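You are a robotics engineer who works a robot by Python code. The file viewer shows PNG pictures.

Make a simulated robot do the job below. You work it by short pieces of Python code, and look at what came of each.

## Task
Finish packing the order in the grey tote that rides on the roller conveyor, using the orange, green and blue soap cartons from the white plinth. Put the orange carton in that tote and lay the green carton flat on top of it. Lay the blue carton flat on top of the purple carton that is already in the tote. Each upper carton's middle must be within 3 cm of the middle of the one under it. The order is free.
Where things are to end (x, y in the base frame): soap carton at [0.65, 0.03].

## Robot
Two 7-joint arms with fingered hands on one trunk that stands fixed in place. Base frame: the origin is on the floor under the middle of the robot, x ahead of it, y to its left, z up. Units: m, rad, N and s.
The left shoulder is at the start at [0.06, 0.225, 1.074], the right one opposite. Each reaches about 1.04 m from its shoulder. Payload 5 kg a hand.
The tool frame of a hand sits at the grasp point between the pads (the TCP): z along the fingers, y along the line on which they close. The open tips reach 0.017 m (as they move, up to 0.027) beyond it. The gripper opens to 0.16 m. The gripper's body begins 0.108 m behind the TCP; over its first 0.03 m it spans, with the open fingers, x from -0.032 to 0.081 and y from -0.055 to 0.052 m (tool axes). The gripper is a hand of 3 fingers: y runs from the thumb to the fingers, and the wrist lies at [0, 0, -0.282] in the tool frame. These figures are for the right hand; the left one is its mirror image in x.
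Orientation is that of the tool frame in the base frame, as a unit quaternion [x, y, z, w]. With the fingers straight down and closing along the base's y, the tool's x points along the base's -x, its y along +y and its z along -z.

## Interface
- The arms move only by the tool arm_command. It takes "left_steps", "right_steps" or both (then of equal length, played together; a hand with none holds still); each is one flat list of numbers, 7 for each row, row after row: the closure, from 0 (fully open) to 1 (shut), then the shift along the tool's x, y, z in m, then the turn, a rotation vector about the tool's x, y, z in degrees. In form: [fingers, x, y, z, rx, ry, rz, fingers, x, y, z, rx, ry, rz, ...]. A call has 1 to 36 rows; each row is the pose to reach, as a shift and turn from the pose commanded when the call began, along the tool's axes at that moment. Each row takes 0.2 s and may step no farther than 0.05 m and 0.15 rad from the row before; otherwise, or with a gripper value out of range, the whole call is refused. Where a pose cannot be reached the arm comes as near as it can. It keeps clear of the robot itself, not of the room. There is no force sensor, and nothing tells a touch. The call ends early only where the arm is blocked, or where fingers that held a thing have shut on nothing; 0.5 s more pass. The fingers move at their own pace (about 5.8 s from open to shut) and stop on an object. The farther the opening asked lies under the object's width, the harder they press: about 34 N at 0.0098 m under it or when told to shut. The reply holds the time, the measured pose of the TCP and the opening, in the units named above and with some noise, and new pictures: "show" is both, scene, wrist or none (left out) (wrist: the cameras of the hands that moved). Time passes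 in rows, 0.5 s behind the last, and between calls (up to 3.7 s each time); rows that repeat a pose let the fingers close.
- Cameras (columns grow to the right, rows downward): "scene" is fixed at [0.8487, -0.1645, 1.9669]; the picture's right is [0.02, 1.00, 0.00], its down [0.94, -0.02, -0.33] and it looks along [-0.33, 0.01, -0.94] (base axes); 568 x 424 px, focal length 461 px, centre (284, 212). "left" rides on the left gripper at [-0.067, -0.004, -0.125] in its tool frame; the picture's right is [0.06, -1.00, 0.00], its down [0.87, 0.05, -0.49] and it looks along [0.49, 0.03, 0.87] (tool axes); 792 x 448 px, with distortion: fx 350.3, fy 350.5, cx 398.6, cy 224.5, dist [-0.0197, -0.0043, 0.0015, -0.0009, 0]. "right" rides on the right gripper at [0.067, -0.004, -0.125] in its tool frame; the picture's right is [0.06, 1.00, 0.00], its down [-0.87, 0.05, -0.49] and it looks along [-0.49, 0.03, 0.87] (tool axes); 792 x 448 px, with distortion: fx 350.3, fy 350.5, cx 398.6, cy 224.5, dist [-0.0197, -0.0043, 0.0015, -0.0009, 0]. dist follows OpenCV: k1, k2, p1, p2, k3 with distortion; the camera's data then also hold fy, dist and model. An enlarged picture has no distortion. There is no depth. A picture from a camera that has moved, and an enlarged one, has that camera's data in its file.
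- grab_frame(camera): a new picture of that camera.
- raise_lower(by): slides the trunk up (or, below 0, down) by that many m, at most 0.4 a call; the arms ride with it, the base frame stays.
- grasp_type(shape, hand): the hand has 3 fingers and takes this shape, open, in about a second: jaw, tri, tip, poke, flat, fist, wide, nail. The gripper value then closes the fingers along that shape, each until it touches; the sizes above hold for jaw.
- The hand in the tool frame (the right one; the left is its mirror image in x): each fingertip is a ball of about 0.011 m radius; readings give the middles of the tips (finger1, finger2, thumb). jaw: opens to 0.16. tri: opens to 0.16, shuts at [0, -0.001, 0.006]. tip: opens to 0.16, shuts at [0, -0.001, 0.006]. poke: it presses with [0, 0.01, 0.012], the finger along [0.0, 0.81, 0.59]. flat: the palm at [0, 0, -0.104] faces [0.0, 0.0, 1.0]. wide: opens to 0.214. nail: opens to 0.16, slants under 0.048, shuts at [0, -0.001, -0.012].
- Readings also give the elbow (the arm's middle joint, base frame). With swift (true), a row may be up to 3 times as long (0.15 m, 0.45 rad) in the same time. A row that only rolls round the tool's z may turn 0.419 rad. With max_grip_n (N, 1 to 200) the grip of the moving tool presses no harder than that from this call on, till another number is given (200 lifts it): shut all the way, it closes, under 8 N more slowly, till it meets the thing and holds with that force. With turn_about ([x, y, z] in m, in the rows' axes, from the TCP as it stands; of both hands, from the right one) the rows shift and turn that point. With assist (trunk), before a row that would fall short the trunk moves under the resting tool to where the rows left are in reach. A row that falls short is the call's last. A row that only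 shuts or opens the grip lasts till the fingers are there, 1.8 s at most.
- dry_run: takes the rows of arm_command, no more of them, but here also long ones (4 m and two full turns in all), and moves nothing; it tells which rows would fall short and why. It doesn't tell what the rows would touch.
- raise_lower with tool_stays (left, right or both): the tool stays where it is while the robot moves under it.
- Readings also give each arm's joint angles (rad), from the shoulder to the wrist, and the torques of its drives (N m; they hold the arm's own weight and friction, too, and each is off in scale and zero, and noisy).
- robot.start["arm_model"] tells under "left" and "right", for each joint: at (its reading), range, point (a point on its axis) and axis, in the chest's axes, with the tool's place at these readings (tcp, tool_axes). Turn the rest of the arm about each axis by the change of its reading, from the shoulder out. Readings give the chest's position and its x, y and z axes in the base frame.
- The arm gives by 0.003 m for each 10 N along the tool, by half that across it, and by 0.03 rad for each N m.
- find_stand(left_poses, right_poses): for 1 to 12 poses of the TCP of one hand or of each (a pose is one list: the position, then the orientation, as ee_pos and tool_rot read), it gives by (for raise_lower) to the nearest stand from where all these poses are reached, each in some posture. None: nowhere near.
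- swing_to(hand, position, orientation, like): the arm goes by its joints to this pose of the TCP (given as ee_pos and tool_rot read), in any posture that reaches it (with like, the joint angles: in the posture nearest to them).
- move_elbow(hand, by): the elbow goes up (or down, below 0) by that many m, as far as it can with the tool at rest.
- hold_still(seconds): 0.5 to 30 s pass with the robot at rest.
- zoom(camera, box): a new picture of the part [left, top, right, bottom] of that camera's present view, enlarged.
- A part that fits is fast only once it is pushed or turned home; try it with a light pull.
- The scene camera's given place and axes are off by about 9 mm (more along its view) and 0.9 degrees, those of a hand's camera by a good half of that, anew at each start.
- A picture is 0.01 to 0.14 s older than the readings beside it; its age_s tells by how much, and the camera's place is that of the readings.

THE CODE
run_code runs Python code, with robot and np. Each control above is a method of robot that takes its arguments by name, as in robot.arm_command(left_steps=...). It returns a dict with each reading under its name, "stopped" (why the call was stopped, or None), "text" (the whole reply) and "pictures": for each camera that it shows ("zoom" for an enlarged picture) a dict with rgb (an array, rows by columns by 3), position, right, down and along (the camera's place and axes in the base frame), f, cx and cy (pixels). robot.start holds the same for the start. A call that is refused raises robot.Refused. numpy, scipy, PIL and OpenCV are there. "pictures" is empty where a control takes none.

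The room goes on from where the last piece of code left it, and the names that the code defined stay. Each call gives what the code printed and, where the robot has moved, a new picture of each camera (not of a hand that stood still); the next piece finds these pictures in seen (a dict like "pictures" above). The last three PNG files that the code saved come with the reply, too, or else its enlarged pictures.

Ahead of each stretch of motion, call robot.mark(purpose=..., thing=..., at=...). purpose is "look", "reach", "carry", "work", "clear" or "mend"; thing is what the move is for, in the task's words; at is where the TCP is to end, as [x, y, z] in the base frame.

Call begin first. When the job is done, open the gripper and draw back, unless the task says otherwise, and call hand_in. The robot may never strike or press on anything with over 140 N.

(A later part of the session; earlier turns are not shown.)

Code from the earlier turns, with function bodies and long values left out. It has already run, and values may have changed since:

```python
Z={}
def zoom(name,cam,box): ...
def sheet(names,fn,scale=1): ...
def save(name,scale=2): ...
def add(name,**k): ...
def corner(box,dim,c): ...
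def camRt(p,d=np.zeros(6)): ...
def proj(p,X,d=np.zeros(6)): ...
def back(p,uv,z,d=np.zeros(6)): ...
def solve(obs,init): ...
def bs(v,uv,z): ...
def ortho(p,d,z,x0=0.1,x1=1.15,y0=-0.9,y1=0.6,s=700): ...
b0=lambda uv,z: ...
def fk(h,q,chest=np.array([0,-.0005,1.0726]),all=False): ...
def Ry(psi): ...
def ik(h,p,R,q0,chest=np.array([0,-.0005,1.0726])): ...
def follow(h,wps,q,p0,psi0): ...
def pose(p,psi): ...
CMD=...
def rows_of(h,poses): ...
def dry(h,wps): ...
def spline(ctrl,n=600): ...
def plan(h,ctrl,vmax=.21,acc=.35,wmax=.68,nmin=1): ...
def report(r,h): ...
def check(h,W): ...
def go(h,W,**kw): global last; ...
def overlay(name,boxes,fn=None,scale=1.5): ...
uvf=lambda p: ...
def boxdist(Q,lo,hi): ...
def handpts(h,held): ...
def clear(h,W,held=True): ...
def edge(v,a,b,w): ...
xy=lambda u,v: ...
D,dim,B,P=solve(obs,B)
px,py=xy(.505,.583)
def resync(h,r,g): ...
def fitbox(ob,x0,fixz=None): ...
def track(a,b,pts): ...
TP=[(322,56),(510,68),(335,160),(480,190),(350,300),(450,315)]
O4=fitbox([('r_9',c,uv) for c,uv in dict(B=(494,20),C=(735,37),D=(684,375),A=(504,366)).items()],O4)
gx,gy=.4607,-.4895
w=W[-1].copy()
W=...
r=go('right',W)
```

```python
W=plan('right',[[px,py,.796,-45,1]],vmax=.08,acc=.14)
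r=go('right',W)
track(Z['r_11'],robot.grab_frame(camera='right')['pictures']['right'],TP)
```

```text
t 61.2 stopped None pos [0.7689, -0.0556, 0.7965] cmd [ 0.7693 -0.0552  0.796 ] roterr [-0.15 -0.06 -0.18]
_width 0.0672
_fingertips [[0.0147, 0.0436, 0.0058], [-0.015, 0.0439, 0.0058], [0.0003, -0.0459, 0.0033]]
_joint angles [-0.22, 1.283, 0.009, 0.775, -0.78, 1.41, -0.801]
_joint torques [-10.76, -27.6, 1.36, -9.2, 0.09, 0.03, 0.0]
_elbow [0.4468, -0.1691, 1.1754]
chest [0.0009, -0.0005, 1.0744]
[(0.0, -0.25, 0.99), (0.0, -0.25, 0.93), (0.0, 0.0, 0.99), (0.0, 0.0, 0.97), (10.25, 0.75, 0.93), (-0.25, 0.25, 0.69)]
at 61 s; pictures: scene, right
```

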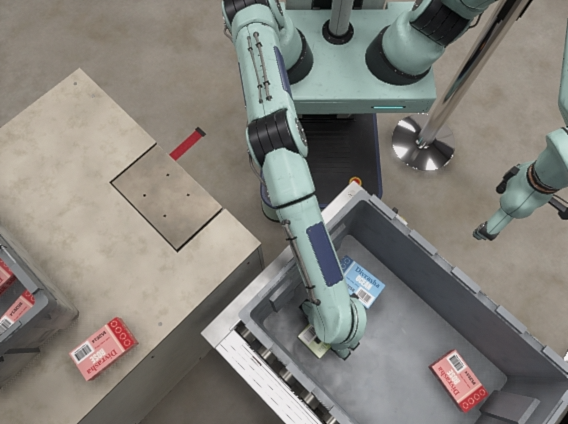

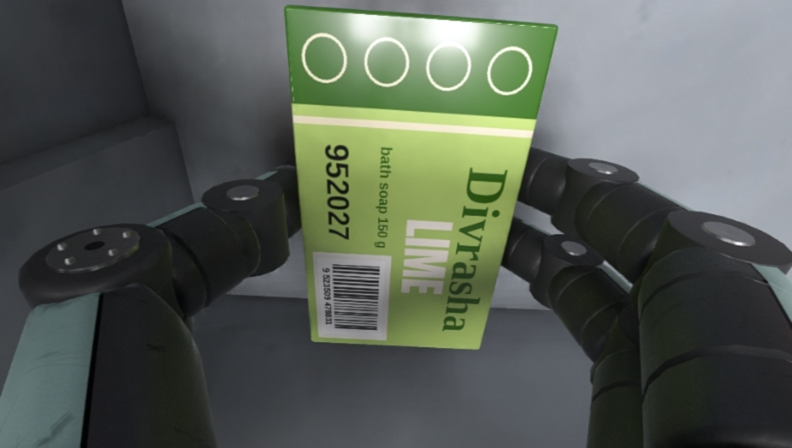

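```python
g=.43
CMD['right']['g']=g
W=plan('right',[[px,py,.96,-45,g],xy(.465,.59)+[1.06,-45,g],[.60,-.24,1.08,-45,g]])
W=np.vstack([[px,py,.796,-45,g],W])
clear('right',W,False)
robot.mark(purpose='clear',thing='green soap carton',at=[.60,-.24,1.08])
r=go('right',W)
zoom('s_f1','scene',[265,250,405,375]);save('s_f1')
zoom('s_f2','scene',[278,294,373,365]);save('s_f2')
```

```text
{'near': (0.036, 2.1), 'left': (0.162, 0.0), 'right': (0.07, 3.5), 'pil': (0.023, 4.3), 'blue': (0.075, 0.0)}
t 65.8 stopped None pos [0.5986, -0.2401, 1.0798] cmd [ 0.6  -0.24  1.08] roterr [-0.15 -0.06 -0.18]
_width 0.0916
_fingertips [[0.0152, 0.0552, 0.0055], [-0.015, 0.0568, 0.006], [-0.0004, -0.0577, 0.0046]]
_joint angles [-0.171, 0.415, -0.023, 1.484, -0.812, 1.566, -0.991]
_joint torques [-7.75, -17.61, 2.29, -10.16, -0.03, 0.16, -0.1]
_elbow [0.2552, -0.3151, 1.4201]
chest [0.0012, -0.0005, 1.075]
at 66 s; pictures: scene, right, s_f1.png, s_f2.png
```

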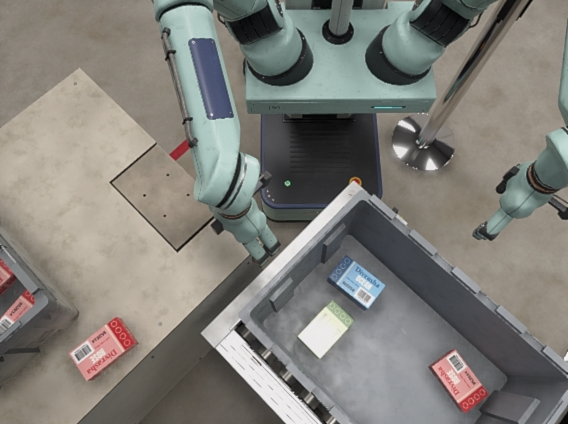

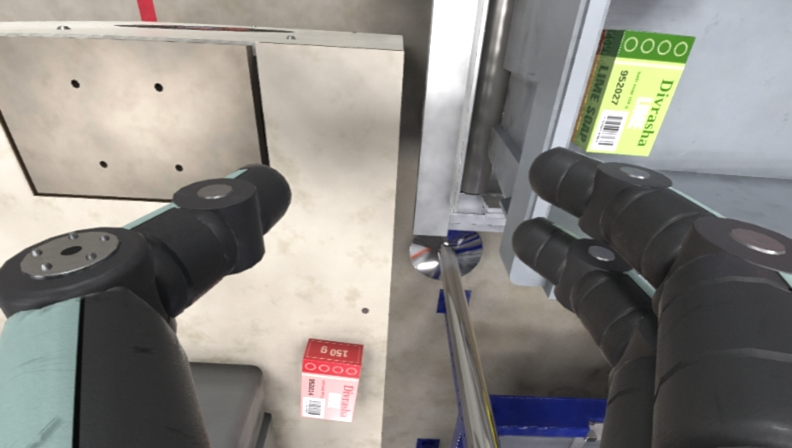

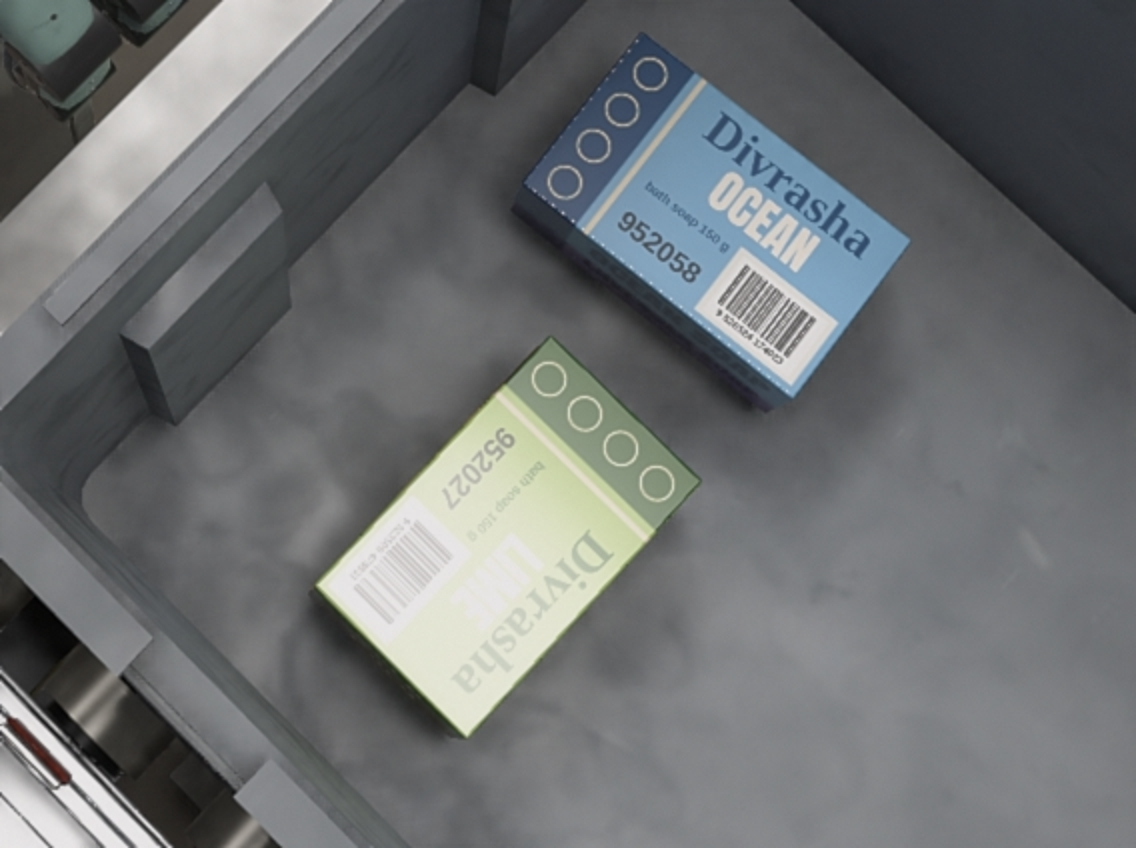

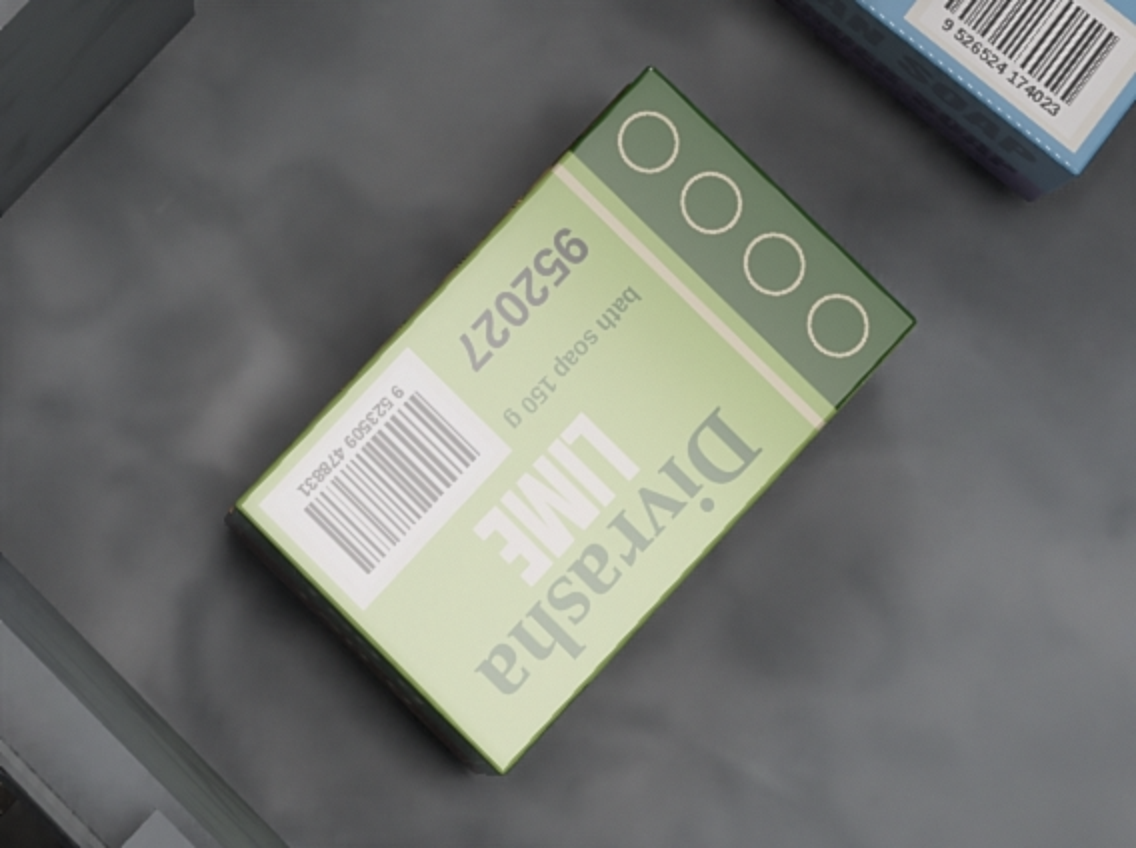

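```python
o=fitbox([('s_o4',c,uv) for c,uv in dict(A=(311,590),B=(540,345),C=(686,486),D=(458,737)).items()],O4,.739)
gr=fitbox([('s_f1',c,uv) for c,uv in dict(A=(315,586),B=(552,336),C=(702,481),D=(467,738)).items()],O4,.7733)
bl=fitbox([('s_f1',c,uv) for c,uv in dict(A=(793,398),B=(523,184),C=(641,32),D=(911,240)).items()],[.65,.03,.77,np.radians(230)],.7733)
print('green-orange',np.linalg.norm(o[:2]-gr[:2]),'blue-purple',np.linalg.norm(bl[:2]-B['purple'][:2]))
zoom('r_f','right',[500,10,780,168]);save('r_f',1.5)
```

```text
box [ 0.7667 -0.0542  0.739 ] 135.1 rms 0.25
box [ 0.7674 -0.0535  0.7733] 134.9 rms 0.24
box [0.6521 0.0276 0.7733] 230.4 rms 0.22
green-orange 0.0009299970122241557 blue-purple 0.0027851867475506154
at 66 s; pictures: r_f.png
```

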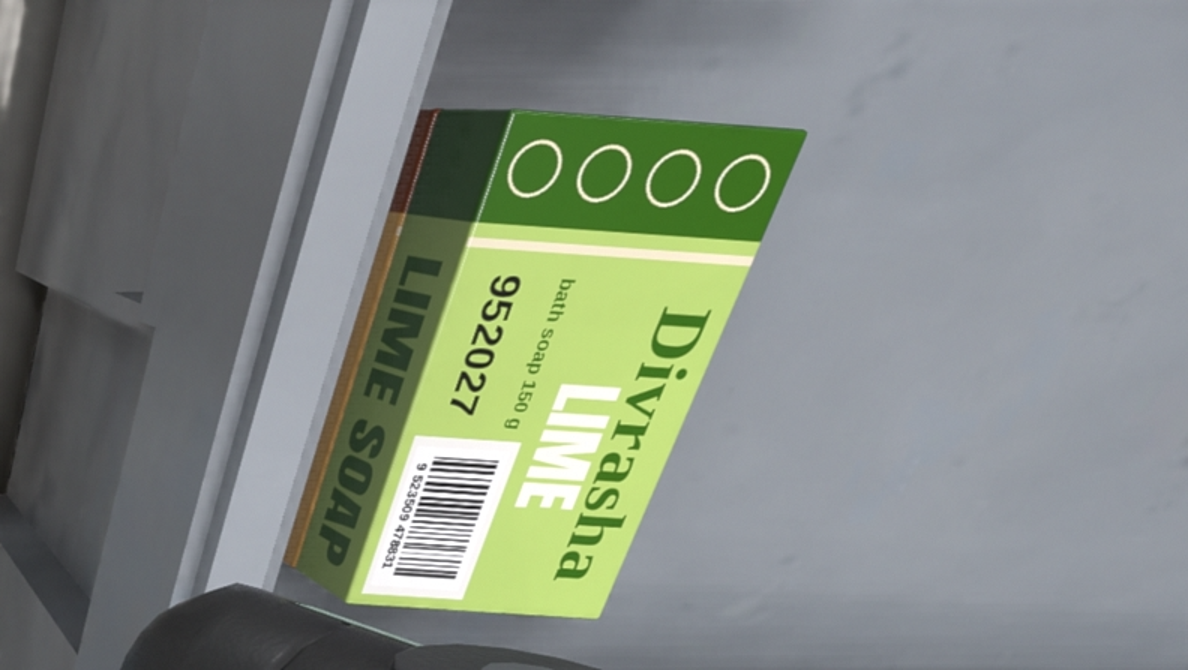

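Request:
hand_in()

```text
Handed in.
```

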